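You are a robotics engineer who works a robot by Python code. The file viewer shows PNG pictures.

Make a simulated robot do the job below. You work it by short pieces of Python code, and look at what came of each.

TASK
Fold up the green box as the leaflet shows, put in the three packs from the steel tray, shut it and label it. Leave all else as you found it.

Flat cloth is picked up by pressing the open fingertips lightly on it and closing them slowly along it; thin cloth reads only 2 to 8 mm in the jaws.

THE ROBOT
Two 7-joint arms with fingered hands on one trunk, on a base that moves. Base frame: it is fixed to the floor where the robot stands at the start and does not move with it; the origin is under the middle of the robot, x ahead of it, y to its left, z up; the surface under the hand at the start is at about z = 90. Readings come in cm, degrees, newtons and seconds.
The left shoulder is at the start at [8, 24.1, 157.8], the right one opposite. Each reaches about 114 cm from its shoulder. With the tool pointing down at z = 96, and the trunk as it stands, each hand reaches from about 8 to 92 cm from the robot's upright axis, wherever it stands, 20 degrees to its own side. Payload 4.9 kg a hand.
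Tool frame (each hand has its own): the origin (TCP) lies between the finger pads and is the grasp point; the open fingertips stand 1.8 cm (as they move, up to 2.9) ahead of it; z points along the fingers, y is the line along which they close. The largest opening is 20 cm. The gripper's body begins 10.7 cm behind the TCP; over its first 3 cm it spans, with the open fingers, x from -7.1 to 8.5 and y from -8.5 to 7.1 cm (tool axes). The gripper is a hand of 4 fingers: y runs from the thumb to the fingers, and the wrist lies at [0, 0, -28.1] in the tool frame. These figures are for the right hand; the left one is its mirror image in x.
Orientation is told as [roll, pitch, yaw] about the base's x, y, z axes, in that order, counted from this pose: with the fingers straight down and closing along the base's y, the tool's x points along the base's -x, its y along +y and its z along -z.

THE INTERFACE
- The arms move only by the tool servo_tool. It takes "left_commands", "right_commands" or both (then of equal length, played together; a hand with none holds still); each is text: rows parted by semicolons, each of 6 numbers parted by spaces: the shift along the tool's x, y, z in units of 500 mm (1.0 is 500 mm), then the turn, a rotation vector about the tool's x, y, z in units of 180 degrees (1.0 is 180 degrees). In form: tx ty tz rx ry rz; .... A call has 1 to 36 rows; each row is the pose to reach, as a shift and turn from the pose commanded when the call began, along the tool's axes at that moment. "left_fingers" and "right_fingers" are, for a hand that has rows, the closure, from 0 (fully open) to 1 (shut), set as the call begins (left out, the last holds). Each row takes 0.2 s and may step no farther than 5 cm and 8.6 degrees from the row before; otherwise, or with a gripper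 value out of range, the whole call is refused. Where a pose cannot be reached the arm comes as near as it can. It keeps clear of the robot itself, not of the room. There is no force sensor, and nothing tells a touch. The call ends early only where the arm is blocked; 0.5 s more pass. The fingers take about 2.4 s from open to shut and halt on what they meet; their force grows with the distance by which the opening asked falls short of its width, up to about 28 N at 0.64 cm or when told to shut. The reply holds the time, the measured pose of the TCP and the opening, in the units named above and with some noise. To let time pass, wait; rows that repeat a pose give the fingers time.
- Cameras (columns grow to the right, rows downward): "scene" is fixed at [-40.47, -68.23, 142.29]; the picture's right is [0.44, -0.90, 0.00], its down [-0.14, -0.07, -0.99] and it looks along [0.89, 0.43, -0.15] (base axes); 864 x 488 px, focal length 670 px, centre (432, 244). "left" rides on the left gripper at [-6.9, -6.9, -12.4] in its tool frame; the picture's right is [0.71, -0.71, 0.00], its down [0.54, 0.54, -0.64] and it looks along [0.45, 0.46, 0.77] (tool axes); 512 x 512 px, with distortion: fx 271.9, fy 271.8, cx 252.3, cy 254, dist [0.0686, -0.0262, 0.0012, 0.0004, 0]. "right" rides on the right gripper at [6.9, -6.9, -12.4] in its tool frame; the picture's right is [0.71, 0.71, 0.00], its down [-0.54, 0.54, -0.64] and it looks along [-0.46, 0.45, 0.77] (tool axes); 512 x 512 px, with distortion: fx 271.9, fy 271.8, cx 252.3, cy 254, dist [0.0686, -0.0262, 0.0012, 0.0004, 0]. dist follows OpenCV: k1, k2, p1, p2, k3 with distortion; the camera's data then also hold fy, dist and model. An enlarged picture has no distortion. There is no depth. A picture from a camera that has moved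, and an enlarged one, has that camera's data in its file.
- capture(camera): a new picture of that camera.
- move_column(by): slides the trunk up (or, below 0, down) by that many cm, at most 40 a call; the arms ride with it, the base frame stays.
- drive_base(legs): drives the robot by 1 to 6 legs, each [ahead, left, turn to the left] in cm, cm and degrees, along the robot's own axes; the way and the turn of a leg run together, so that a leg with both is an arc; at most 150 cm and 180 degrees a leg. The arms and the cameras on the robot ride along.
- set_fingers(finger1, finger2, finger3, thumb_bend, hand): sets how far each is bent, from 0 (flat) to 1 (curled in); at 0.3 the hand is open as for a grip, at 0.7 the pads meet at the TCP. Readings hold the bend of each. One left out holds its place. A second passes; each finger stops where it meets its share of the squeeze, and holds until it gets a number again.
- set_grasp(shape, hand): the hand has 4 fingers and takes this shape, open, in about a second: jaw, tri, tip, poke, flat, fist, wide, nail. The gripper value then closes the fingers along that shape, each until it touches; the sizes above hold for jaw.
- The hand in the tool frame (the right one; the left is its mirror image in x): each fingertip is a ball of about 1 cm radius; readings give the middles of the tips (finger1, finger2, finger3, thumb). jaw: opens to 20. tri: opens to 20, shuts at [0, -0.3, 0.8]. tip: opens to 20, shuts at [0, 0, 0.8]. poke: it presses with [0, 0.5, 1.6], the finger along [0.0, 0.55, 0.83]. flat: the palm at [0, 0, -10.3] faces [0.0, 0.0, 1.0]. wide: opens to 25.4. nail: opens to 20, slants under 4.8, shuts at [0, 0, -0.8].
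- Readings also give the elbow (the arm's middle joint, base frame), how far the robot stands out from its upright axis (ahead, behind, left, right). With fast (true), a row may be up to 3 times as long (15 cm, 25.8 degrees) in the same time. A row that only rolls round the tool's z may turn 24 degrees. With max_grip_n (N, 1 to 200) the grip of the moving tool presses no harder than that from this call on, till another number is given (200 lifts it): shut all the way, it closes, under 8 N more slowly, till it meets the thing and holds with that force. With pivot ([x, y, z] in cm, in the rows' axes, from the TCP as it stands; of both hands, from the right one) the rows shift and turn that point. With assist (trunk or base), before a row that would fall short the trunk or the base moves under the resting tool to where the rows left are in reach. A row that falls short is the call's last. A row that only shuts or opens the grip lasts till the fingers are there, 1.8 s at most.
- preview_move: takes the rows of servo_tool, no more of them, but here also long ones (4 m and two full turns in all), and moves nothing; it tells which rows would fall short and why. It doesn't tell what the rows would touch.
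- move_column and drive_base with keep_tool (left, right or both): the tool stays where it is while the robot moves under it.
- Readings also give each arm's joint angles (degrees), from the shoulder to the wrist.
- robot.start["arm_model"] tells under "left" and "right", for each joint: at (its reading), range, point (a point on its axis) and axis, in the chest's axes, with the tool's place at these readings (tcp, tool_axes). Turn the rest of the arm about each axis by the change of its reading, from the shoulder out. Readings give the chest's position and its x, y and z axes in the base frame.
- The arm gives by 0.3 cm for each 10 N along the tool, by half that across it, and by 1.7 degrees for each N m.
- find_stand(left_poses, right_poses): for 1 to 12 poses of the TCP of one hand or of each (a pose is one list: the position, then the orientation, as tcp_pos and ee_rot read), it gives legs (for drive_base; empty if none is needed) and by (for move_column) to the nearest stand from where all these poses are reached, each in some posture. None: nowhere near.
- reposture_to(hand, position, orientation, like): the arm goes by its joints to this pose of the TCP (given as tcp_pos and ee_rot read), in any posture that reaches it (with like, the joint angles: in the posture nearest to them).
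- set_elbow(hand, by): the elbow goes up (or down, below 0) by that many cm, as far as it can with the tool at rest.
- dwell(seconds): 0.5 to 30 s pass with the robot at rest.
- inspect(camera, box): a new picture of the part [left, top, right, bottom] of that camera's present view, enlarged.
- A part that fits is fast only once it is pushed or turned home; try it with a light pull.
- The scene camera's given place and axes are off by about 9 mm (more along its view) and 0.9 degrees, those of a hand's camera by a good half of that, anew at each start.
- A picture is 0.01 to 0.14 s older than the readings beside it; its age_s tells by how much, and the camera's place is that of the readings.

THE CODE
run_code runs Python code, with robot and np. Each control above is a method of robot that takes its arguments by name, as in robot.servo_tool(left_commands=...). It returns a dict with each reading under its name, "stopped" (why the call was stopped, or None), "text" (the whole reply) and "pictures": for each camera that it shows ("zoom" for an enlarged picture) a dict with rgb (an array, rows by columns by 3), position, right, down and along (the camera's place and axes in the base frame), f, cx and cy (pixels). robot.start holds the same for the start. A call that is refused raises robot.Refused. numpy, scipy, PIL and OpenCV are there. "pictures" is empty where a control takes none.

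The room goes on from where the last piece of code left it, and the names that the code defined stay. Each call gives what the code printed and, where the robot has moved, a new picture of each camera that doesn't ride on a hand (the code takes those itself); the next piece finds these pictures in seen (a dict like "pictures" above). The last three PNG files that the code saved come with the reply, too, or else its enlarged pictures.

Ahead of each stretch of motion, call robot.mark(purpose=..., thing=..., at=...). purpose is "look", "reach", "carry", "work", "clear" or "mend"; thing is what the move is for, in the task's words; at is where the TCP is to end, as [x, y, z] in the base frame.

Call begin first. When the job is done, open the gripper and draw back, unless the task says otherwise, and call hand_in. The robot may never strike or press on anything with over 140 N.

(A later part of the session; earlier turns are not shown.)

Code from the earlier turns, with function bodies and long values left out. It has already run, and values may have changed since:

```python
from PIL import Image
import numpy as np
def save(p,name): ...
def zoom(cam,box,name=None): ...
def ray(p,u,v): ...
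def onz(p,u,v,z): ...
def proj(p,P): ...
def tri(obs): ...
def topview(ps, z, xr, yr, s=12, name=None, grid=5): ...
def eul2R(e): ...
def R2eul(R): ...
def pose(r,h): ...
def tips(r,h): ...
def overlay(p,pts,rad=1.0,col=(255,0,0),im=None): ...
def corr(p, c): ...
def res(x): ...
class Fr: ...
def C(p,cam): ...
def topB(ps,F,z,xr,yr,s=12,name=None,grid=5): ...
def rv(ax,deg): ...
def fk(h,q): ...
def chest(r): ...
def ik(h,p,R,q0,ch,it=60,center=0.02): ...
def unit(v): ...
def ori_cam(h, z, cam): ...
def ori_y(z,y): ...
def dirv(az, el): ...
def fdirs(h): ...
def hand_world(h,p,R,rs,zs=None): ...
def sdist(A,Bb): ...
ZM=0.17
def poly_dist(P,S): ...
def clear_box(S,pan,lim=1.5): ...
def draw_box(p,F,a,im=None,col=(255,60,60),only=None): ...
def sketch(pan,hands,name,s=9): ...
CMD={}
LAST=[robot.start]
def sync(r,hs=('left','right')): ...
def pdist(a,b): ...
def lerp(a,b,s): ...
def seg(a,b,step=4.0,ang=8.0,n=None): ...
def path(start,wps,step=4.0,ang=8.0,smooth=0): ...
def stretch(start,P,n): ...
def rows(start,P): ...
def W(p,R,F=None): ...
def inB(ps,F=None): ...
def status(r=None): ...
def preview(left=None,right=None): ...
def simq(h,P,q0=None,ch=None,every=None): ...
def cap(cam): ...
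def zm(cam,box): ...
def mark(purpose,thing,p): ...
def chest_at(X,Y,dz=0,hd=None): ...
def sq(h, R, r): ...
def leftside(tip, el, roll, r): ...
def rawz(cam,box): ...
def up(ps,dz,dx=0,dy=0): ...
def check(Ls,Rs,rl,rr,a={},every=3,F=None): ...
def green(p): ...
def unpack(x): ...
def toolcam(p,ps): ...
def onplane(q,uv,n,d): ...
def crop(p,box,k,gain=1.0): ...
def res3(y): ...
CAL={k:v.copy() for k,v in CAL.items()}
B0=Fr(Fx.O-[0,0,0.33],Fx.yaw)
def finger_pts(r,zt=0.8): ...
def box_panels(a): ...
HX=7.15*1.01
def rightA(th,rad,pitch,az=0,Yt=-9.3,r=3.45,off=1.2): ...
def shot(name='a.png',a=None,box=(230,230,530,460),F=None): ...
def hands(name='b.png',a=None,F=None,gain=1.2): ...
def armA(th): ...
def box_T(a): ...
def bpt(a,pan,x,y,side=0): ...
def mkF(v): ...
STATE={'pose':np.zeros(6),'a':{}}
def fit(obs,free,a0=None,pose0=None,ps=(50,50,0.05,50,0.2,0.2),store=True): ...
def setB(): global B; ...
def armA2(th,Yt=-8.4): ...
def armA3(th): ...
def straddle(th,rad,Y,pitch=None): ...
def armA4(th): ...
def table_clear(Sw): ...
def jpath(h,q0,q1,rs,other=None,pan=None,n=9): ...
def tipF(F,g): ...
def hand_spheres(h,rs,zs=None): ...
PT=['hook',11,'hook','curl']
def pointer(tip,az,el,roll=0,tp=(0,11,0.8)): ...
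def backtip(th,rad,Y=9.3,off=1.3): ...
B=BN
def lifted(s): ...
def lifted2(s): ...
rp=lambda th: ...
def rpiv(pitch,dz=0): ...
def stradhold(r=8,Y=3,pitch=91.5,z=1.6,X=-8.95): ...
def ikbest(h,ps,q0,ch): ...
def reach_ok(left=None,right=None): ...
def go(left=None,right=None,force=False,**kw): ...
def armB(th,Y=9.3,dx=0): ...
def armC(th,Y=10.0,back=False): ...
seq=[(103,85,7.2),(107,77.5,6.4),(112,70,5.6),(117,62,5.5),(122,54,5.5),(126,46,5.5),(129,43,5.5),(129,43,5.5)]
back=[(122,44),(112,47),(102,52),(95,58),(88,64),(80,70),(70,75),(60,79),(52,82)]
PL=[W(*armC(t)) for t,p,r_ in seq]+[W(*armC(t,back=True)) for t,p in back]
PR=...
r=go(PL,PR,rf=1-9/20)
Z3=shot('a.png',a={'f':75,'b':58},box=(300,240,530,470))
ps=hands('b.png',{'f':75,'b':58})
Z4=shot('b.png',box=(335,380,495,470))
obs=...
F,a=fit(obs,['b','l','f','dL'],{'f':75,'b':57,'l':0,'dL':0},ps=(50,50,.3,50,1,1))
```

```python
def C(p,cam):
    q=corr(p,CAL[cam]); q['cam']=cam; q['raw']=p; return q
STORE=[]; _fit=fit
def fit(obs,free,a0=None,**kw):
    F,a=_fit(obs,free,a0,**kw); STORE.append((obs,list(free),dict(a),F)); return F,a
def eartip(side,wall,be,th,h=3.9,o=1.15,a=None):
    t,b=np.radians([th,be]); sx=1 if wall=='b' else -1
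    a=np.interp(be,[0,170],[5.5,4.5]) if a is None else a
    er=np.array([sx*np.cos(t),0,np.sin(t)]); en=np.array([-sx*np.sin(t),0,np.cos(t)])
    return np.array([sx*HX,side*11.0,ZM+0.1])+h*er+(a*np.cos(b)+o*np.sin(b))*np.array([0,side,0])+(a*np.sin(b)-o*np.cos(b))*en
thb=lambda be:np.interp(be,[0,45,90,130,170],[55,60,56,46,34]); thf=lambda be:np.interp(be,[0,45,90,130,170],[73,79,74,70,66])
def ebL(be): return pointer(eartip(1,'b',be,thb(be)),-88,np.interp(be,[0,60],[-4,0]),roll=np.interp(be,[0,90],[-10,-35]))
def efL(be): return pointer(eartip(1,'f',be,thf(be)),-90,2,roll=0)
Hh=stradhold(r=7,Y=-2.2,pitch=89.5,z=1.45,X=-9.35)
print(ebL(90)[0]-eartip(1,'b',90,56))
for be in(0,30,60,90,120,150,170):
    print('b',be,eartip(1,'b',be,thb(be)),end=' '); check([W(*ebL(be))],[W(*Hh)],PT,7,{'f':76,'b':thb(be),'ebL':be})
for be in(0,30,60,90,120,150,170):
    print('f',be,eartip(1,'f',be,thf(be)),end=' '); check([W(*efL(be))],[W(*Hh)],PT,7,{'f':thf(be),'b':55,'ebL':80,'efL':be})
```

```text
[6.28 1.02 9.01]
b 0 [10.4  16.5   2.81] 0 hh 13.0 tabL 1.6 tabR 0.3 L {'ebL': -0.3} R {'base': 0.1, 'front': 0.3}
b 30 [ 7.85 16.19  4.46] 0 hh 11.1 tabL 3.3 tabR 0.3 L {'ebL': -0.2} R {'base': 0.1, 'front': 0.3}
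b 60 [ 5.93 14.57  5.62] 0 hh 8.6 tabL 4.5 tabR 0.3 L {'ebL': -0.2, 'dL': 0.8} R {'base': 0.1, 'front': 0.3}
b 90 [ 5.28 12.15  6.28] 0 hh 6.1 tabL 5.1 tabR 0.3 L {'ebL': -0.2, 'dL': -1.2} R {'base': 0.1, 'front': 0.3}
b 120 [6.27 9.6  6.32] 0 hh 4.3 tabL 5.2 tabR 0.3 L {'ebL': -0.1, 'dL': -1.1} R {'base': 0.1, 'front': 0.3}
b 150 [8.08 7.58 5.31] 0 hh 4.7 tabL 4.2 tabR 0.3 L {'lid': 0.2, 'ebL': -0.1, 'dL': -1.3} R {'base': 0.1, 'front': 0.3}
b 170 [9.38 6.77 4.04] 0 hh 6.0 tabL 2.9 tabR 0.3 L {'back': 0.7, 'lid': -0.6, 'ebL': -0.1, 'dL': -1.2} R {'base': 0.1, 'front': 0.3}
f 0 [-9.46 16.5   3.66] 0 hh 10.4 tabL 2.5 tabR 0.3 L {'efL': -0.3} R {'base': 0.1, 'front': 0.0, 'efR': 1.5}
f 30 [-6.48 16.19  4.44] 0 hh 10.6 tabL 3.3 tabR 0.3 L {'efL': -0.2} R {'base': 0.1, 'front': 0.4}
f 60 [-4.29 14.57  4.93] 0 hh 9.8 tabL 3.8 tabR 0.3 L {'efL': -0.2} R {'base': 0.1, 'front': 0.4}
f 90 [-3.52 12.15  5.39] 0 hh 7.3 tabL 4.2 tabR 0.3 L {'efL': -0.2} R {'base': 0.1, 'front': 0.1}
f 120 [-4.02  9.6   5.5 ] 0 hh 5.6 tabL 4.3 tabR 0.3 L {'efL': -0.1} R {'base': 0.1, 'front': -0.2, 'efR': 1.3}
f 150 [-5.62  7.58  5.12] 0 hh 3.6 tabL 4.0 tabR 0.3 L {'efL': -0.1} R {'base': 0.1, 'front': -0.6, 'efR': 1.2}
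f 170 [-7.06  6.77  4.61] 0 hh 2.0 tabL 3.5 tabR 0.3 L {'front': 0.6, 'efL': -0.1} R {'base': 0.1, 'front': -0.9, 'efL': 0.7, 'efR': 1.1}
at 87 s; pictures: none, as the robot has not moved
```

```python
import inspect as _i
z=shot('a.png',STATE['a'],(230,200,560,480))
ps=hands('b.png',STATE['a'])
Image.fromarray(cap('scene')['rgb']).save('c.png')
print(inB(CMD['left']),inB(CMD['right']))
print(LAST[0]['text'])
print(ZM,HX)
```

```text
(array([12.53, 14.59, 15.74]), array([[-1.  ,  0.02,  0.05],
       [-0.05, -0.33, -0.94],
       [ 0.  , -0.95,  0.33]])) (array([-5.71,  6.89,  3.23]), array([[-0.66,  0.74,  0.14],
       [ 0.75,  0.67, -0.01],
       [-0.1 ,  0.1 , -0.99]]))
clock: 86.7
left_tcp_pos: [81.7, 5.09, 105.74]
left_ee_rot: [-109.1, -0.3, -22.5]
left_gripper_width: 3.42
left_shape: fingers
left_bend: [0.76, 0.31, 0.75, 1.0]
left_fingertips: [[-3.43, 0.0, -3.97], [-0.33, 10.54, 1.2], [3.4, 0.05, -3.9], [0.02, 3.48, -4.92]]
left_joint angles: [11.3, 20.9, -4.2, 55.1, 109.2, -98.1, 77.4]
left_elbow: [54.56, 41.87, 110.83]
right_tcp_pos: [62.35, 5.8, 93.01]
right_ee_rot: [5.8, -5.7, -73.8]
right_gripper_width: 9.09
right_shape: jaw
right_bend: [0.52, 0.52, 0.52, 0.52]
right_fingertips: [[5.54, 0.11, 0.85], [0.04, 5.44, 0.87], [-5.37, 0.01, 0.75], [0.06, -5.46, 0.82]]
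right_joint angles: [-75.2, 2.9, 45.7, 114.2, -6.7, -108.9, -16.2]
right_elbow: [19.67, 6.33, 106.68]
left joints allow a turn about the tool's z of: [250.0, -90.0]
right joints allow a turn about the tool's z of: [190.0, -150.0]
trunk travel left (down, up): [-52.8, 31.2]
robot x, y, heading: [17.52, 29.53, -26.7]
stands out: [78.8, 30.0, 38.8, 33.5]
chest position: [18.1, 29.34, 150.9]
chest axes: [[0.8952, -0.4456, -0.0035], [0.4456, 0.8952, -0.0009], [0.0036, -0.0007, 1.0]]
0.17 7.221500000000001
at 87 s; pictures: a.png, b.png, c.png
```

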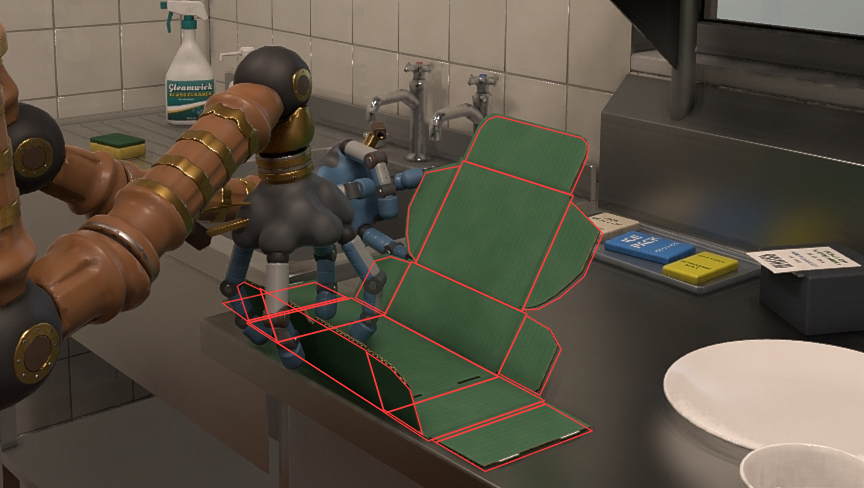

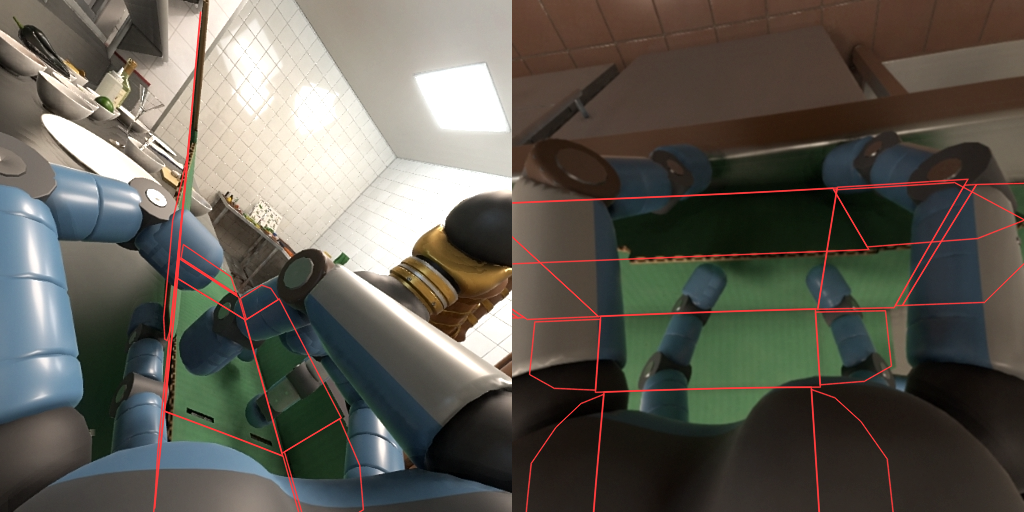

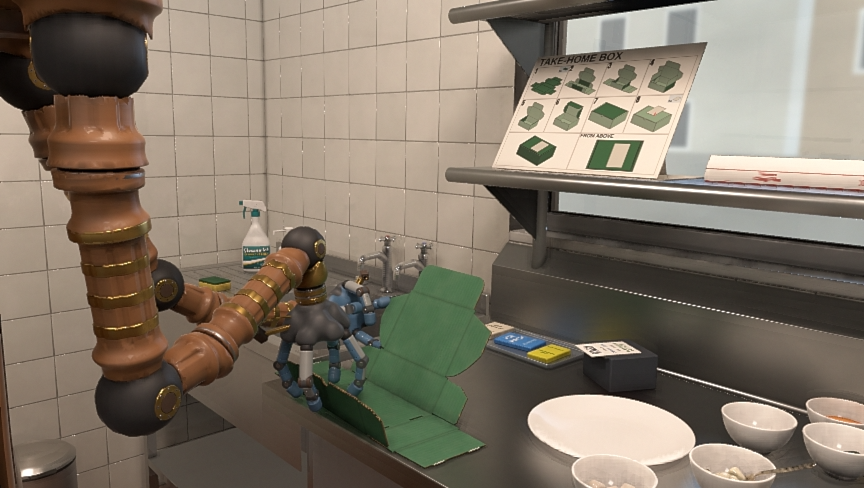

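```python
print(PT)
Hh=stradhold(r=7,Y=-3,pitch=89.5,z=1.45,X=-9.35)
print(Hh[0], [np.round(Hh[0]+Hh[1]@np.array(t),1) for t in ([7,0,.8],[0,7,.8],[-7,0,.8],[0,-7,.8])])
for rl in ([0,0],[5,10],[10,20],[10,30]):
    def ebL(be): return pointer(eartip(1,'b',be,thb(be)),-88,np.interp(be,[0,60],[-4,0]),roll=np.interp(be,[0,90],rl))
    print('roll',rl)
    for be in (0,30,60,90,120,150,170):
        a=dict(STATE['a']); a['b']=thb(be); a['ebL']=be; a['l']=0
        print(be,np.round(ebL(be)[0],1),end=' ')
        check([W(*ebL(be))],[W(*Hh)],PT,7,a)
```

```text
['hook', 11, 'hook', 'curl']
[-4.41 -3.    2.29] [array([-9.4,  1.9,  1.5]), array([0.5, 1.9, 1.5]), array([ 0.5, -7.9,  1.5]), array([-9.4, -7.9,  1.5])]
roll [0, 0]
0 [10.3 18.1 13.7] 0 hh 13.7 tabL 1.6 tabR 0.3 L {'ebL': -0.3} R {'base': 0.1, 'front': 0.0, 'efR': 0.8}
30 [ 7.8 17.4 15.4] 0 hh 11.8 tabL 3.3 tabR 0.3 L {'ebL': -0.2} R {'base': 0.1, 'front': 0.0, 'efR': 0.8}
60 [ 5.9 15.4 16.6] 0 hh 9.4 tabL 4.5 tabR 0.3 L {'ebL': -0.2} R {'base': 0.1, 'front': 0.0, 'efR': 0.8}
90 [ 5.3 12.9 17.3] 0 hh 6.8 tabL 5.1 tabR 0.3 L {'ebL': -0.2} R {'base': 0.1, 'front': 0.0, 'efR': 0.8}
120 [ 6.2 10.4 17.3] 0 hh 5.0 tabL 5.2 tabR 0.3 L {'ebL': -0.1} R {'base': 0.1, 'front': 0.0, 'efR': 0.8}
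150 [ 8.1  8.4 16.3] 0 hh 5.1 tabL 4.2 tabR 0.3 L {'ebL': -0.1} R {'base': 0.1, 'front': 0.0, 'efR': 0.8}
170 [ 9.4  7.6 15. ] 0 hh 6.3 tabL 2.9 tabR 0.3 L {'back': 0.7, 'ebL': -0.1} R {'base': 0.1, 'front': 0.0, 'efR': 0.8}
roll [5, 10]
0 [ 9.4 18.  13.7] 0 hh 13.7 tabL 1.6 tabR 0.3 L {'ebL': -0.3} R {'base': 0.1, 'front': 0.0, 'efR': 0.8}
30 [ 6.5 17.3 15.4] 0 hh 11.8 tabL 3.3 tabR 0.3 L {'ebL': -0.2} R {'base': 0.1, 'front': 0.0, 'efR': 0.8}
60 [ 4.3 15.3 16.5] 0 hh 9.4 tabL 4.5 tabR 0.3 L {'ebL': -0.2} R {'base': 0.1, 'front': 0.0, 'efR': 0.8}
90 [ 3.3 12.9 17.1] 0 hh 6.8 tabL 5.1 tabR 0.3 L {'ebL': -0.2} R {'base': 0.1, 'front': 0.0, 'efR': 0.8}
120 [ 4.3 10.3 17.2] 0 hh 5.0 tabL 5.2 tabR 0.3 L {'ebL': -0.1} R {'base': 0.1, 'front': 0.0, 'efR': 0.8}
150 [ 6.1  8.3 16.1] 0 hh 5.1 tabL 4.2 tabR 0.3 L {'ebL': -0.1} R {'base': 0.1, 'front': 0.0, 'efR': 0.8}
170 [ 7.4  7.5 14.9] 0 hh 6.0 tabL 2.9 tabR 0.3 L {'back': 0.7, 'ebL': -0.1} R {'base': 0.1, 'front': 0.0, 'efR': 0.8}
roll [10, 20]
0 [ 8.4 18.  13.6] 0 hh 13.7 tabL 1.6 tabR 0.3 L {'ebL': -0.3} R {'base': 0.1, 'front': 0.0, 'efR': 0.8}
30 [ 5.3 17.3 15.1] 0 hh 11.8 tabL 3.3 tabR 0.3 L {'ebL': -0.2} R {'base': 0.1, 'front': 0.0, 'efR': 0.8}
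60 [ 2.8 15.3 16.2] 0 hh 9.4 tabL 4.5 tabR 0.3 L {'ebL': -0.2} R {'base': 0.1, 'front': 0.0, 'efR': 0.8}
90 [ 1.5 12.8 16.6] 0 hh 6.8 tabL 5.1 tabR 0.3 L {'ebL': -0.2} R {'base': 0.1, 'front': 0.0, 'efR': 0.8}
120 [ 2.5 10.3 16.7] 0 hh 5.0 tabL 5.2 tabR 0.3 L {'ebL': -0.1} R {'base': 0.1, 'front': 0.0, 'efR': 0.8}
150 [ 4.3  8.2 15.6] 0 hh 5.1 tabL 4.2 tabR 0.3 L {'ebL': -0.1} R {'base': 0.1, 'front': 0.0, 'efR': 0.8}
170 [ 5.6  7.4 14.4] 0 hh 5.4 tabL 2.9 tabR 0.3 L {'back': 0.7, 'ebL': -0.1} R {'base': 0.1, 'front': 0.0, 'efR': 0.8}
roll [10, 30]
0 [ 8.4 18.  13.6] 0 hh 13.7 tabL 1.6 tabR 0.3 L {'ebL': -0.3} R {'base': 0.1, 'front': 0.0, 'efR': 0.8}
30 [ 4.7 17.2 15. ] 0 hh 11.8 tabL 3.3 tabR 0.3 L {'ebL': -0.2} R {'base': 0.1, 'front': 0.0, 'efR': 0.8}
60 [ 1.6 15.2 15.7] 0 hh 9.4 tabL 4.5 tabR 0.3 L {'ebL': -0.2} R {'base': 0.1, 'front': 0.0, 'efR': 0.8}
90 [-0.2 12.8 15.8] 0 hh 6.8 tabL 5.1 tabR 0.3 L {'ebL': -0.2} R {'base': 0.1, 'front': 0.0, 'efR': 0.8}
120 [ 0.7 10.2 15.8] 0 hh 5.0 tabL 5.2 tabR 0.3 L {'ebL': -0.1} R {'base': 0.1, 'front': 0.0, 'efR': 0.8}
150 [ 2.6  8.2 14.8] 0 hh 5.1 tabL 4.2 tabR 0.3 L {'ebL': -0.1} R {'base': 0.1, 'front': 0.0, 'efR': 0.8}
170 [ 3.9  7.4 13.6] 0 hh 5.2 tabL 2.9 tabR 0.3 L {'back': 0.7, 'ebL': -0.1} R {'base': 0.1, 'front': 0.0, 'efR': 0.8}
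at 87 s; pictures: none, as the robot has not moved
```

```python
def ebL(be,o=1.15,h=3.9): return pointer(eartip(1,'b',be,thb(be),h=h,o=o),-88,np.interp(be,[0,60],[-4,0]),roll=0)
L0=inB(CMD['left']); R0=inB(CMD['right'])
Lmid=pointer((12.6,14.0,4.9),-87.5,-11)
Lp=path(CMD['left'],[W(*Lmid),W(*ebL(0,o=1.6))],step=2.0,ang=4)
Rmid=stradhold(r=7,Y=-1.5,pitch=87,z=2.3,X=-9.9)
Rp=path(CMD['right'],[W(*Rmid),W(*Hh)],step=2.2,ang=3)
n=max(len(Lp),len(Rp)); Lp=stretch(CMD['left'],Lp,n); Rp=stretch(CMD['right'],Rp,n)
print(n)
a=dict(STATE['a']); a['l']=0
check(Lp,Rp,PT,lambda i:min(7,5.5+0.8*(i+1)),a,every=1)
print(reach_ok(Lp,Rp))
print(simq('right',Rp))
```

```text
5
0 hh 7.8 tabL 3.5 tabR 0.8 L {'back': 0.5, 'lid': 0.9, 'ebL': 0.4, 'dL': 0.5} R {'front': 0.5, 'efL': 0.8}
1 hh 9.8 tabL 3.4 tabR 0.9 L {'back': 1.2, 'ebL': 0.5, 'dL': 0.8} R {'base': 1.5, 'front': 0.8}
2 hh 11.6 tabL 3.4 tabR 1.0 L {'ebL': 0.6, 'dL': 1.5} R {'base': 1.4, 'front': 0.7}
3 hh 13.0 tabL 2.3 tabR 1.2 L {'ebL': 0.4} R {'base': 1.3, 'front': 0.5}
4 hh 13.9 tabL 1.3 tabR 0.3 L {'ebL': 0.3} R {'base': 0.1, 'front': 0.0, 'efR': 0.8}
(True, 'every row is in reach\nleft fingertips at the last pose, as now bent (base frame): [[86.5, 11.3, 103.1], [81.3, 7.1, 92.9], [80.2, 13.9, 103.1], [83.6, 13.3, 99.5]]\nright fingertips at the last pose, as now bent (base frame): [[57.6, 1.6, 91.2], [64.5, -1.8, 91.3], [61.2, -8.7, 91.3], [54.2, -5.5, 91.2]]')
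(array([ -73.54,    6.08,   60.93,  111.61,   -5.82, -113.99,  -35.97]), np.float64(0.00027042300630023436))
at 87 s; pictures: scene
```

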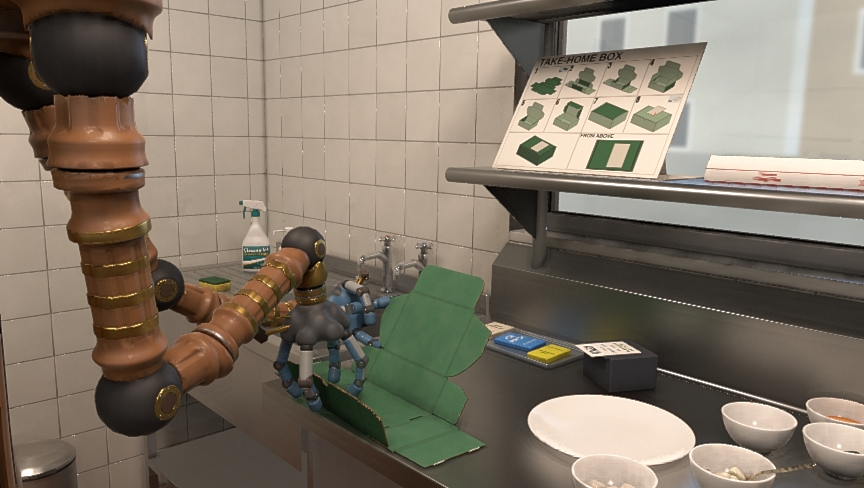

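```python
mark('reach','green box: floor (right hand) and back-left ear (left hand)',Lp[-1][0])
r=go(Lp,Rp,rf=0.4)
print(np.round(B.b(tips(r,'right')),1)); print(np.round(B.b(tips(r,'left')),1))
z=shot('a.png',a,(250,230,530,470)); ps=hands('b.png',a)
```

```text
left B [10.55 17.95 13.79] err [-0.16 -0.12  0.32] [-0.1   0.1  -0.14] w 3.45 q [18.0, 18.0, -5.9, 66.6, 95.0, -99.8, 85.0] bend [0.76, 0.31, 0.75, 1.0]
right B [-4.27 -3.01  2.44] err [ 0.14 -0.01  0.14] [ 0.07 -0.28  0.16] w 11.9 q [-65.0, 4.0, 50.7, 112.7, -3.5, -114.2, -33.6] bend [0.46, 0.46, 0.46, 0.46]
t 88.1 stopped None
[[-9.2  1.8  1.6]
 [ 0.6  1.9  1.6]
 [ 0.7 -7.9  1.7]
 [-9.2 -8.   1.6]]
[[13.9 22.  13.5]
 [10.9 16.   3.4]
 [ 7.  21.7 13.5]
 [10.4 22.6 10. ]]
at 88 s; pictures: scene, a.png, b.png
```

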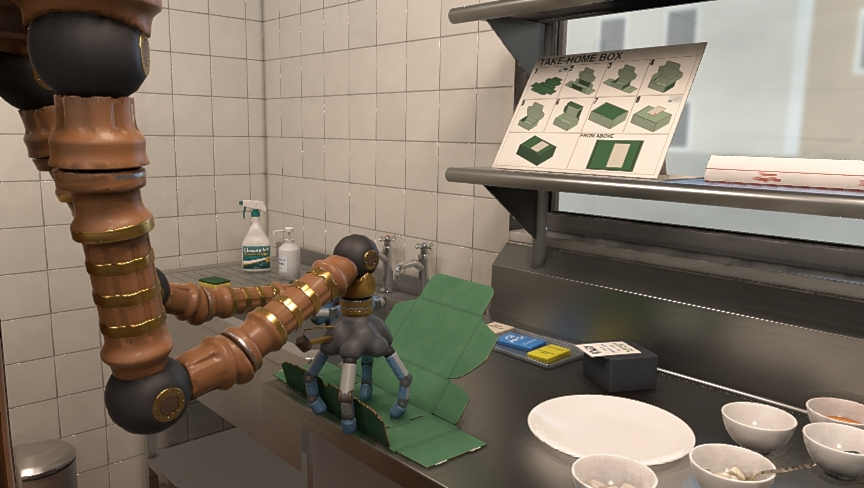

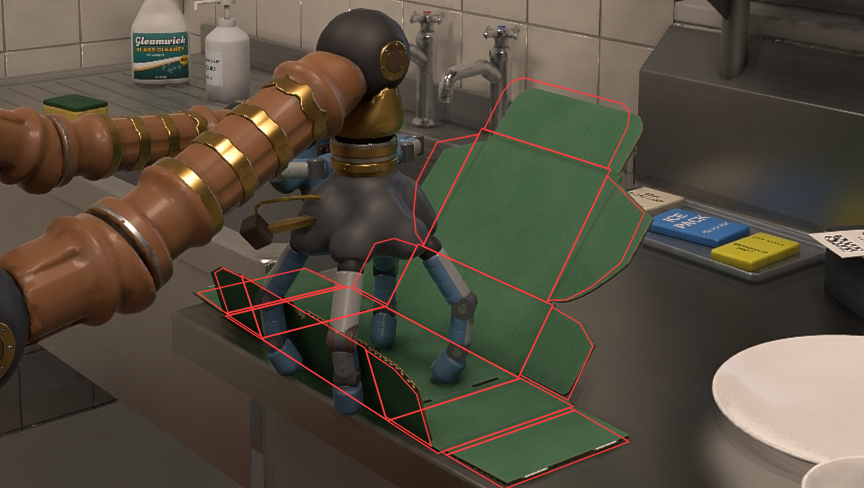

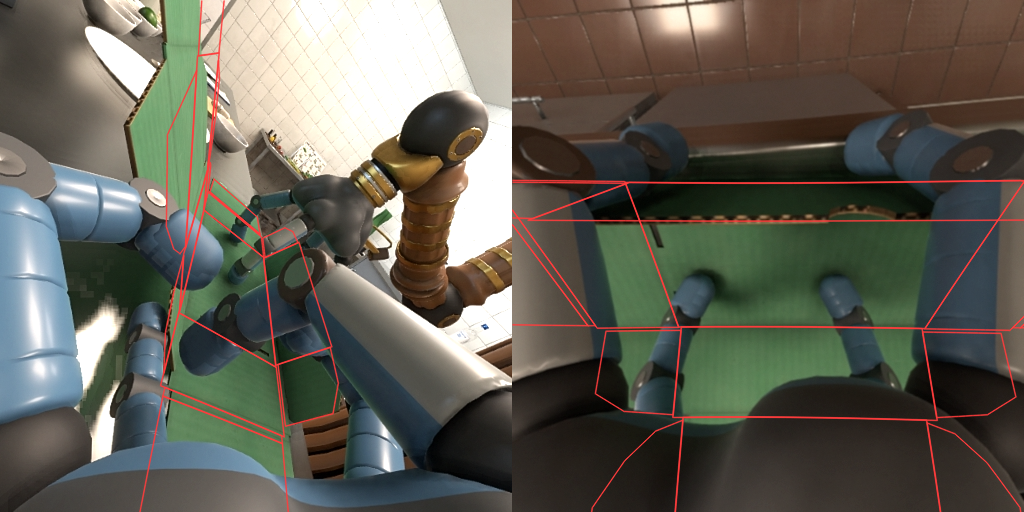

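```python
TP=np.array(r['left_fingertips'][1]); print(TP)
thb=lambda be:np.interp(be,[0,45,90,130,170],[54,59,54,44,32])
def ebL(be,o=1.05,h=3.9): return pointer(eartip(1,'b',be,thb(be),h=h,o=o),-88,np.interp(be,[0,60],[-4,0]),roll=0,tp=TP)
Hh=stradhold(r=7,Y=-3,pitch=89.5,z=1.15,X=-9.25)
bes=[8,25,43,61,79,97,115,132,147,160,168]
Lp=[W(*ebL(b)) for b in bes]; Rp=[W(*Hh)]*len(Lp)
mark('work','green box: fold the back-left ear in',Lp[-1][0])
r=go(Lp,Rp)
print(np.round(B.b(tips(r,'right')),1)); print(np.round(B.b(tips(r,'left')),1))
a.update(b=33,ebL=165)
z=shot('a.png',a,(250,230,530,470)); ps=hands('b.png',a)
```

```text
[-0.33 10.54  1.2 ]
left B [ 8.93  7.92 14.7 ] err [-0.15 -0.08  0.13] [-0.    0.1  -0.04] w 3.42 q [11.6, 13.1, -9.6, 77.7, 92.1, -89.0, 90.5] bend [0.76, 0.31, 0.75, 1.0]
right B [-4.14 -3.08  2.43] err [ 0.16 -0.08  0.43] [ 0.28 -0.91 -0.03] w 11.99 q [-65.0, 3.9, 50.6, 112.7, -3.5, -113.6, -33.4] bend [0.46, 0.46, 0.46, 0.46]
t 90.7 stopped None
[[-9.   1.8  1.5]
 [ 0.8  1.7  1.8]
 [ 0.9 -8.   1.8]
 [-9.1 -8.1  1.5]]
[[12.2 12.  14.7]
 [ 9.2  6.7  4.3]
 [ 5.4 11.7 14.7]
 [ 8.7 12.8 11.2]]
at 91 s; pictures: scene, a.png, b.png
```

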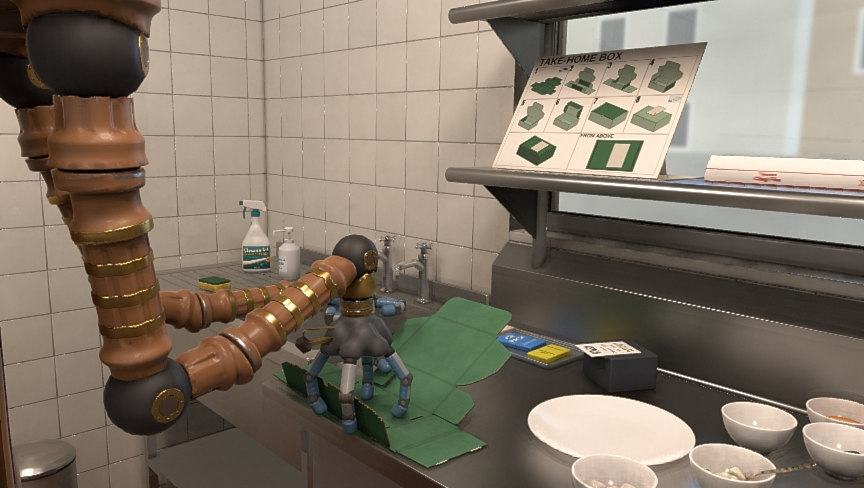

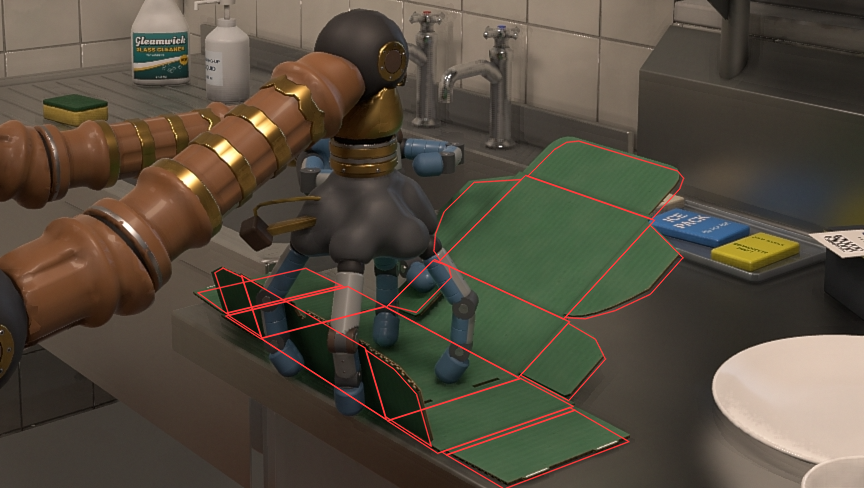

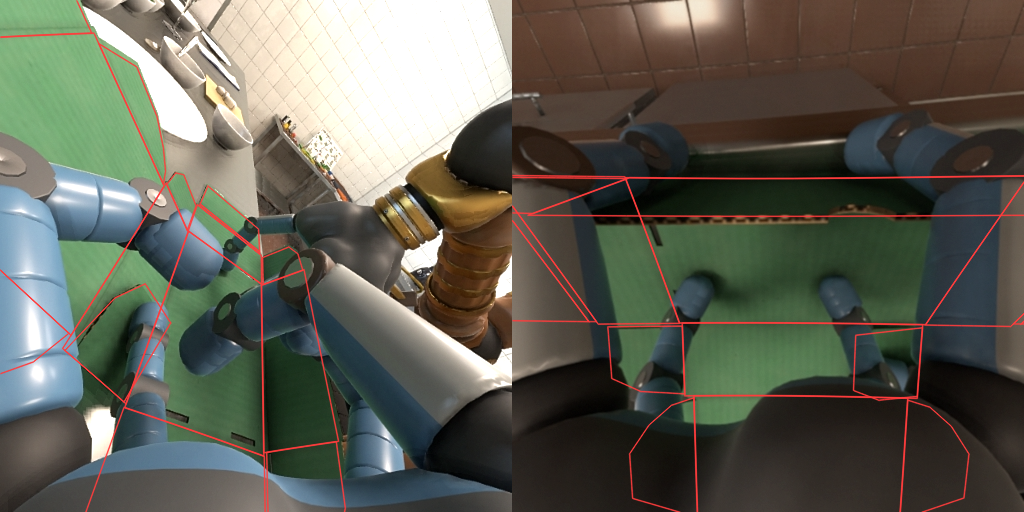

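```python
def efL(be,o=1.05,h=3.9): return pointer(eartip(1,'f',be,thf(be),h=h,o=o),-90,2,roll=0,tp=TP)
pt=lambda p,az=-89,el=1,roll=0: pointer(p,az,el,roll,tp=TP)
L1=[ebL(140,1.3,4.2),ebL(108,1.6,4.6),pt((3.2,13.6,7.6)),pt((-1,15.3,8.1)),pt((-5.4,16.3,8.3)),pt((-9.3,16.6,8.0)),pt((-10.7,16.6,5.8)),efL(0,1.5)]
bes=[14,32,50,68,86,104,121,137,151,162,168]
L2=[efL(b) for b in bes]
for i,l in enumerate(L1):
    aa=dict(a); aa.update(b=[40,50,53,53,53,53,53,53][i],ebL=[140,108,92,92,92,92,92,92][i]); check([W(*l)],[W(*Hh)],PT,7,aa)
for b,l in zip(bes,L2):
    aa=dict(a); aa.update(b=53,ebL=92,f=thf(b),efL=b); check([W(*l)],[W(*Hh)],PT,7,aa)
Lp=[W(*l) for l in L1]; print([np.round(pdist(x,y),1) for x,y in zip([CMD['left']]+Lp,Lp)])
print(reach_ok([W(*l) for l in L1+L2],None))
```

```text
0 hh 5.0 tabL 4.4 tabR -0.0 L {'ebL': 0.3} R {'base': -0.2, 'front': 0.0, 'efR': 0.8}
0 hh 6.3 tabL 5.5 tabR -0.0 L {'ebL': 0.7} R {'base': -0.2, 'front': 0.0, 'efR': 0.8}
0 hh 8.0 tabL 6.0 tabR -0.0 L {} R {'base': -0.2, 'front': 0.0, 'efR': 0.8}
0 hh 10.2 tabL 6.5 tabR -0.0 L {} R {'base': -0.2, 'front': 0.0, 'efR': 0.8}
0 hh 11.7 tabL 6.7 tabR -0.0 L {} R {'base': -0.2, 'front': 0.0, 'efR': 0.8}
0 hh 11.0 tabL 6.4 tabR -0.0 L {'efL': 0.4} R {'base': -0.2, 'front': 0.0, 'efR': 0.8}
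0 hh 11.1 tabL 4.2 tabR -0.0 L {'efL': 0.9} R {'base': -0.2, 'front': 0.0, 'efR': 0.8}
0 hh 11.5 tabL 2.0 tabR -0.0 L {'efL': 0.6} R {'base': -0.2, 'front': 0.0, 'efR': 0.8}
0 hh 11.6 tabL 2.5 tabR -0.0 L {'efL': 0.2} R {'base': -0.2, 'front': 0.2, 'efR': 0.9}
0 hh 11.5 tabL 2.9 tabR -0.0 L {'efL': 0.3} R {'base': -0.2, 'front': 0.4, 'efR': 1.1}
0 hh 11.2 tabL 3.2 tabR -0.0 L {'efL': 0.3} R {'base': -0.2, 'front': 0.5, 'efR': 1.3}
0 hh 10.3 tabL 3.5 tabR -0.0 L {'efL': 0.3} R {'base': -0.2, 'front': 0.3, 'efR': 1.1}
0 hh 8.8 tabL 3.7 tabR -0.0 L {'efL': 0.2} R {'base': -0.2, 'front': 0.1, 'efR': 0.9}
0 hh 7.5 tabL 3.9 tabR -0.0 L {'efL': 0.0} R {'base': -0.2, 'front': -0.0, 'efR': 0.7}
0 hh 6.6 tabL 3.9 tabR -0.0 L {'efL': -0.1} R {'base': -0.2, 'front': -0.2, 'efR': 0.6}
0 hh 5.2 tabL 3.7 tabR -0.0 L {'efL': -0.3} R {'base': -0.2, 'front': -0.4, 'efR': 0.5}
0 hh 4.1 tabL 3.5 tabR -0.0 L {'front': 1.4, 'efL': -0.4} R {'base': -0.2, 'front': -0.6, 'efR': 0.4}
0 hh 3.2 tabL 3.2 tabR -0.0 L {'front': 0.6, 'efL': -0.5} R {'base': -0.2, 'front': -0.7, 'efR': 0.4}
0 hh 2.8 tabL 3.0 tabR -0.0 L {'front': 0.2, 'efL': -0.6} R {'base': -0.2, 'front': -0.8, 'efL': 1.2, 'efR': 0.3}
[array([3., 0.]), array([3.3, 0. ]), array([4. , 1.4]), array([4.6, 0. ]), array([4.5, 0. ]), array([3.9, 0. ]), array([2.6, 0. ]), array([2.4, 1.4])]
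(True, 'every row is in reach\nleft fingertips at the last pose, as now bent (base frame): [[65.8, 9.4, 105.2], [60.9, 6.4, 94.6], [59.6, 12.2, 105.1], [63.2, 11.8, 101.7]]')
at 91 s; pictures: scene
```

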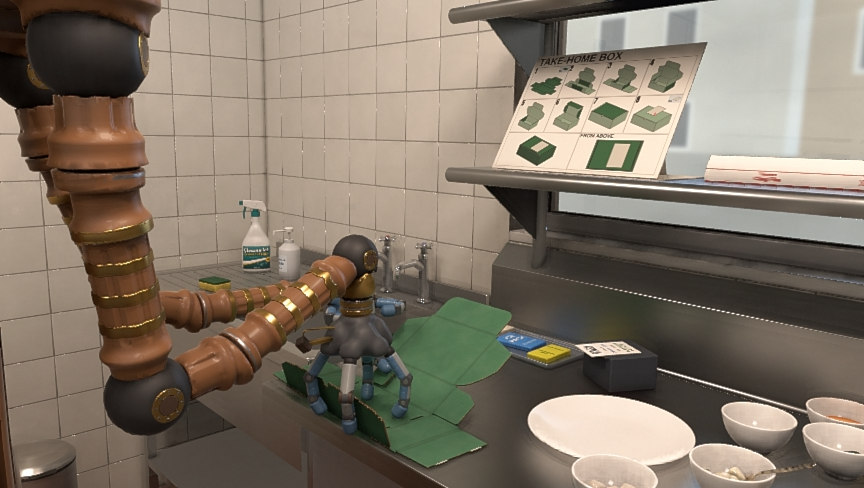

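```python
thf=lambda be:np.interp(be,[0,45,90,130,170],[73,79,74,71,69])
L1=[ebL(140,1.3,4.2),ebL(108,1.6,4.6),pt((3.2,13.6,7.7)),pt((-1,15.3,8.3)),pt((-5.5,16.4,8.6)),pt((-9.7,16.8,8.4)),pt((-11.0,16.6,5.8)),efL(0,1.6)]
L2=[efL(b) for b in bes]
Lp=[W(*l) for l in L1]
mark('reach','green box: front-left ear',Lp[-1][0])
r=go(Lp,None)
print(np.round(B.b(tips(r,'left')),1))
a.update(b=53,ebL=92)
z=shot('a.png',a,(250,230,530,470)); ps=hands('b.png',a)
```

```text
left B [-10.39  17.47  14.17] err [-0.17  0.14  0.06] [-0.1  -0.3  -0.14] w 3.42 q [21.0, -8.4, -1.1, 102.5, 89.1, -108.7, 93.3] bend [0.76, 0.31, 0.75, 1.0]
right B [-3.94 -2.97  2.5 ] err [0.36 0.03 0.5 ] [-0.14 -1.06 -0.03] w 11.96 q [-65.0, 4.0, 50.6, 112.6, -3.8, -113.5, -33.5] bend [0.46, 0.46, 0.46, 0.46]
t 92.8 stopped None
[[ -7.   21.4  14.3]
 [-10.   16.6   3.7]
 [-13.8  21.4  14.2]
 [-10.4  22.5  10.9]]
at 93 s; pictures: scene, a.png, b.png
```

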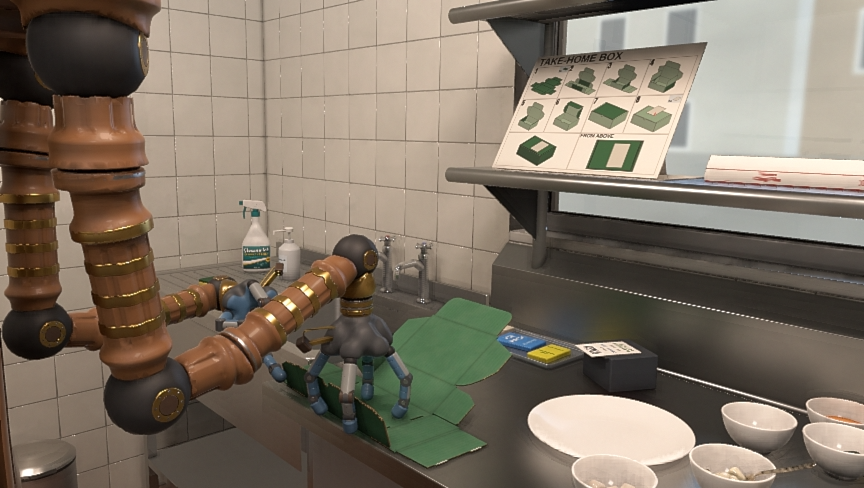

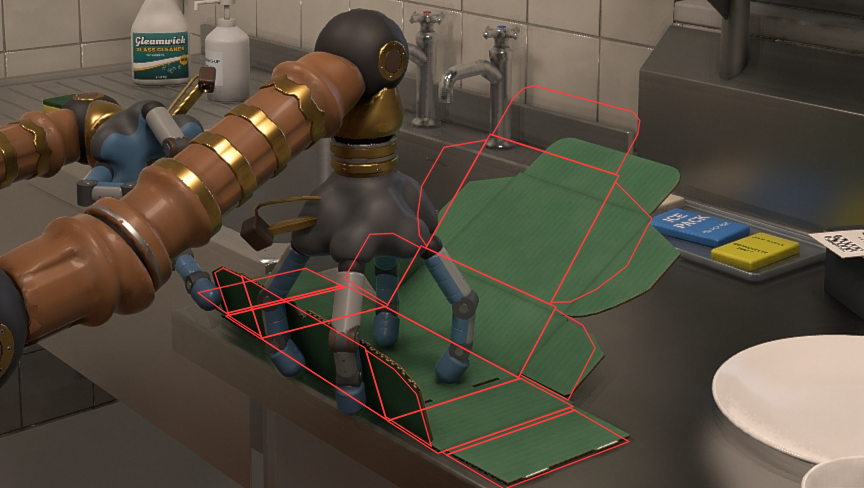

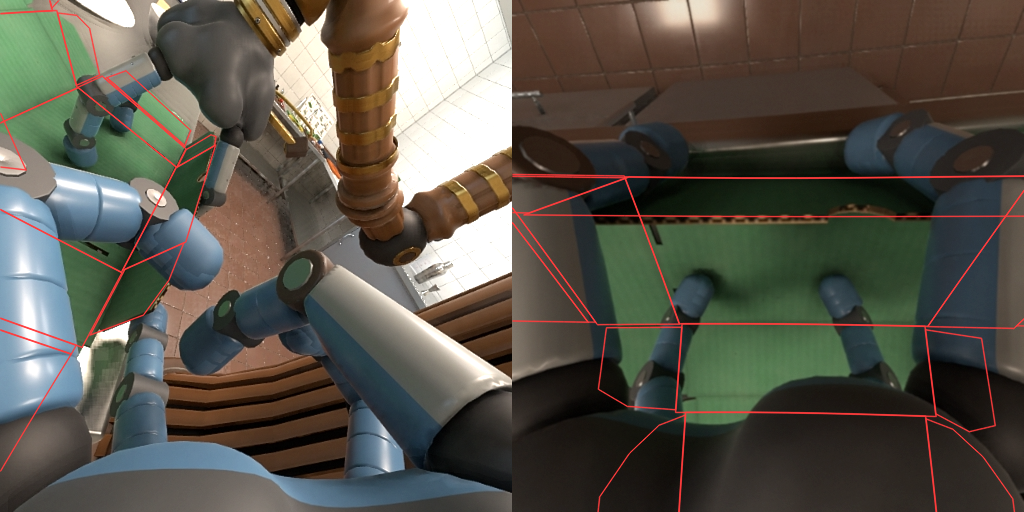

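```python
a.update(b=34,ebL=92)
z=zm('scene',(320,320,430,420)); 
Image.fromarray(np.vstack([z['rgb'],draw_box(z,B,a)])).save('a.png')
z2=zm('left',(0,0,256,330)); z3=zm('right',(256,200,512,456))
Image.fromarray(np.hstack([draw_box(z2,B,a),draw_box(z3,B,a)])).save('b.png')
```

```text
at 93 s; pictures: a.png, b.png
```

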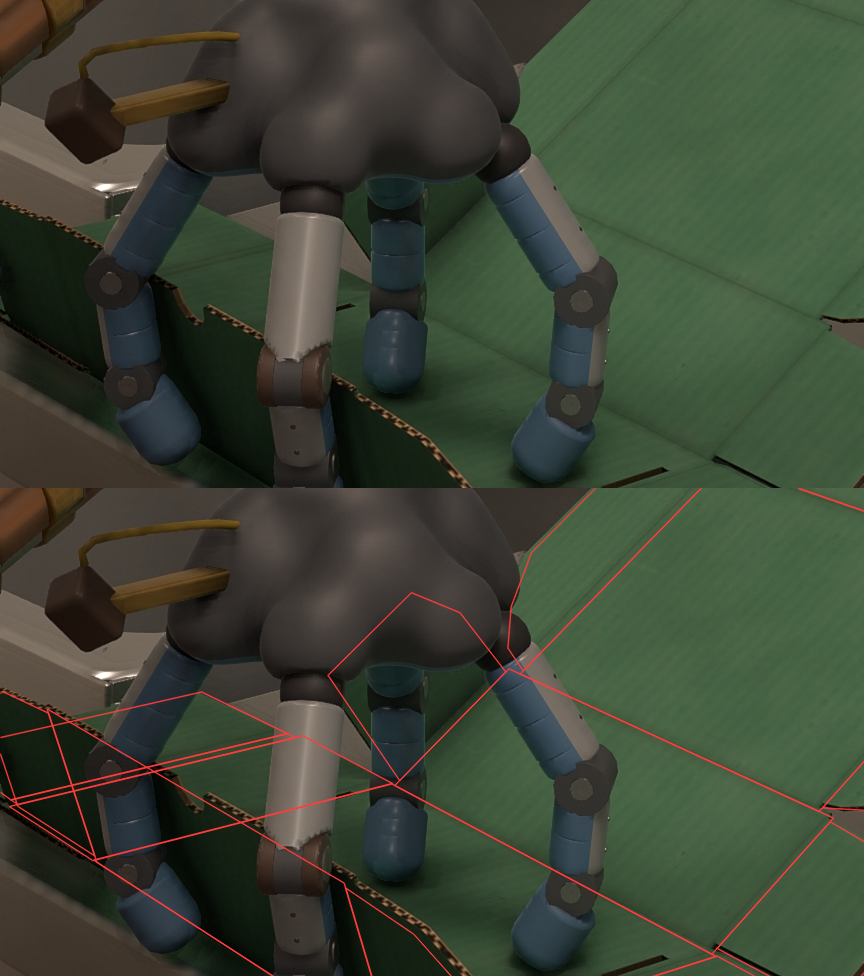

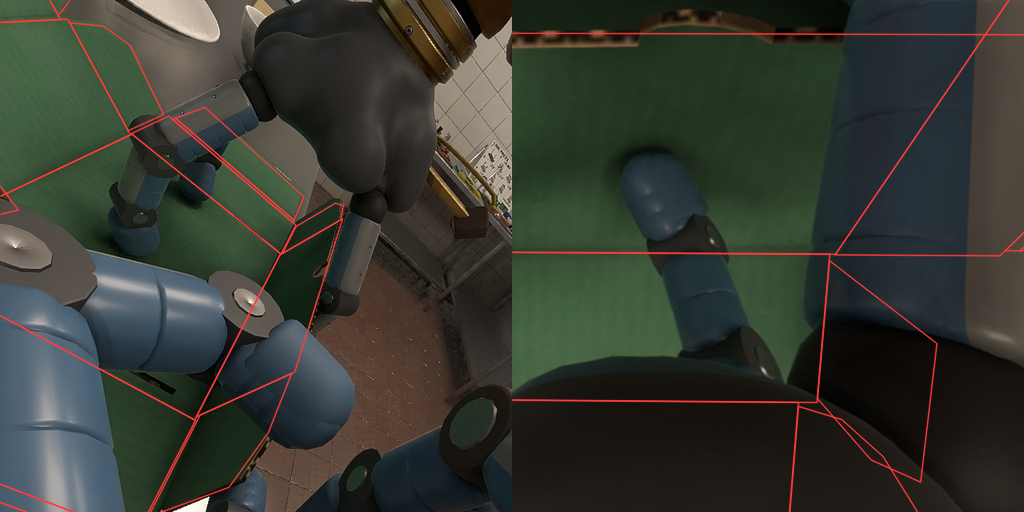

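```python
L2=[efL(b) for b in bes]
Lp=[W(*l) for l in L2]
mark('work','green box: fold the front-left ear in',Lp[-1][0])
r=go(Lp,None)
print(np.round(B.b(tips(r,'left')),1))
a.update(f=71,efL=165)
z=shot('a.png',a,(250,230,530,470)); ps=hands('b.png',a)
```

```text
left B [-7.18  7.51 15.16] err [-0.08 -0.13 -0.03] [ 0.2  -0.4  -0.04] w 3.43 q [14.0, -7.1, -8.3, 102.7, 87.1, -94.7, 95.1] bend [0.76, 0.31, 0.75, 1.0]
right B [-3.98 -2.96  2.48] err [0.33 0.04 0.48] [ 0.   -0.91  0.17] w 11.99 q [-64.9, 4.0, 50.6, 112.5, -3.8, -113.5, -33.7] bend [0.46, 0.46, 0.46, 0.46]
t 95.4 stopped None
[[ -3.8  11.5  15.3]
 [ -6.7   6.7   4.6]
 [-10.6  11.4  15.2]
 [ -7.2  12.6  11.9]]
at 95 s; pictures: scene, a.png, b.png
```

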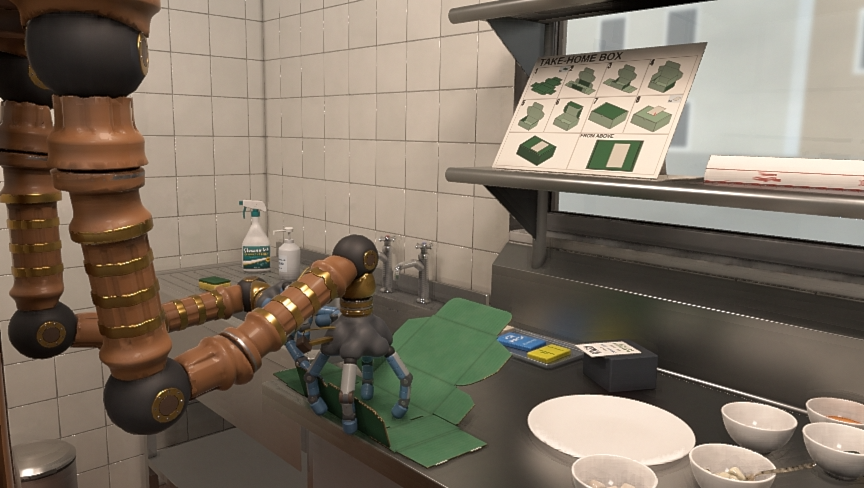

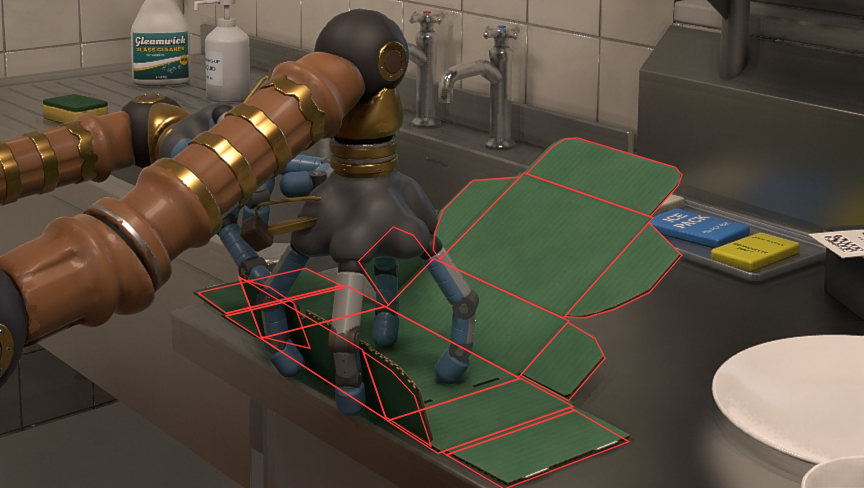

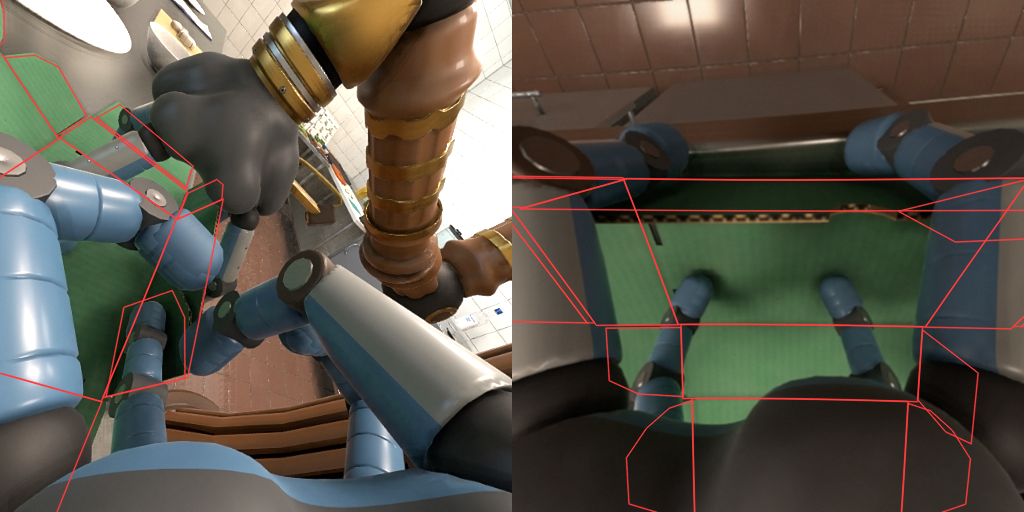

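```python
def lhold(r=7,Y=1.5,pitch=90.5,z=1.3,X=-9.3,cam=1):
    fw=-dirv(0,pitch+90); R=ori_cam('left',dirv(0,pitch),fw*cam)
    return np.array([X,Y,z])+fw*r/2**.5-R[:,2]*0.8,R
def rptr(tip,az=90,el=2,roll=0,r=11):
    # right hand, open jaw, finger3 lowest; roll>0 lifts the rear (+X) finger
    z=dirv(az,el); x=-dirv(az,el+90); R=np.c_[x,np.cross(z,x),z]; R=rv(z,-roll)@R
    return np.array(tip,float)-R@np.array([-r,0,0.8]),R
p,R=rptr((12,-16,2),roll=15); print(np.round([p+R@np.array(t) for t in([11,0,.8],[0,11,.8],[-11,0,.8],[0,-11,.8],[6.9,-6.9,-12.4],[0,0,-28])],1))
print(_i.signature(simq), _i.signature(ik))
# left
Ls=[efL(135,1.4,4.2),efL(100,1.9,5.0),pt((-3.6,13.8,9.0))]
for cam in (1,-1):
    P=path(W(*Ls[-1]),[W(*lhold(z=11,cam=cam)),W(*lhold(cam=cam))])
    print(cam,len(P),simq('left',[W(*l) for l in Ls]+P))
Rs=[stradhold(7,-3,88,4.5,-10.2),stradhold(7,-3.5,86,8.5,-10.5)]
for az in (90,80):
  P=path(W(*Rs[-1]),[W(*rptr((11,-21,8),az=az,roll=15)),W(*rptr((12,-16,2),az=az,roll=15))])
  print(az,len(P),simq('right',[W(*l) for l in Rs]+P))
  P2=path(P[-1],[W(*rptr((-10,-16.5,3.5),az=az,roll=15))])
  print(simq('right',[W(*l) for l in Rs]+P+P2))
pan=box_panels(dict(f=72,b=34)); 
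for k in('ebR','dR','oR','sR','iR'): print(k,np.round(box_panels({})[k],1).tolist())
```

```text
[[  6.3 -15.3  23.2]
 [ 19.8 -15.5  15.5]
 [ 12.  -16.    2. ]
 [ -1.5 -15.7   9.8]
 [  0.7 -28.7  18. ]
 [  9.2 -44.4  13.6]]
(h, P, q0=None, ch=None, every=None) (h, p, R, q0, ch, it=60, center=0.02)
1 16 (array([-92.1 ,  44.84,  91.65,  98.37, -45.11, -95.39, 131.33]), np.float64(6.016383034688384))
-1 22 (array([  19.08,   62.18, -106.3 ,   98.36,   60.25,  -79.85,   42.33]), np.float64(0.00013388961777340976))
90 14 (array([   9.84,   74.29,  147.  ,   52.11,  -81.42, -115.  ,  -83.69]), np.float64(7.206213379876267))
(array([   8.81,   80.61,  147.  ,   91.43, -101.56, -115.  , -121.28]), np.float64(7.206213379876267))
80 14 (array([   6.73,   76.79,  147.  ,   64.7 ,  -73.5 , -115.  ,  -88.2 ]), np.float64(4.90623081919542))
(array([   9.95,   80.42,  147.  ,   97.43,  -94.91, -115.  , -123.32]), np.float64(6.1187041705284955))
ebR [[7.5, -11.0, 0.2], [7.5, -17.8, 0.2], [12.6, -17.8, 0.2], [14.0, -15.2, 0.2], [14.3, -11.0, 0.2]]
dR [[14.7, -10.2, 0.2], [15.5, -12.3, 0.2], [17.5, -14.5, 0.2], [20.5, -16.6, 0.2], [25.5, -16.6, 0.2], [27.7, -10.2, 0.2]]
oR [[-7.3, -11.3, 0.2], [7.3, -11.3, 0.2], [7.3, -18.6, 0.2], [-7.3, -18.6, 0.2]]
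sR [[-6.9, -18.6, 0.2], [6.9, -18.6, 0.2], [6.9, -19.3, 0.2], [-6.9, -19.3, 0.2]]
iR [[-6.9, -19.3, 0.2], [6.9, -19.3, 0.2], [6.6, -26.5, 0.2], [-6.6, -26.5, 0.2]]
at 95 s; pictures: none, as the robot has not moved
```

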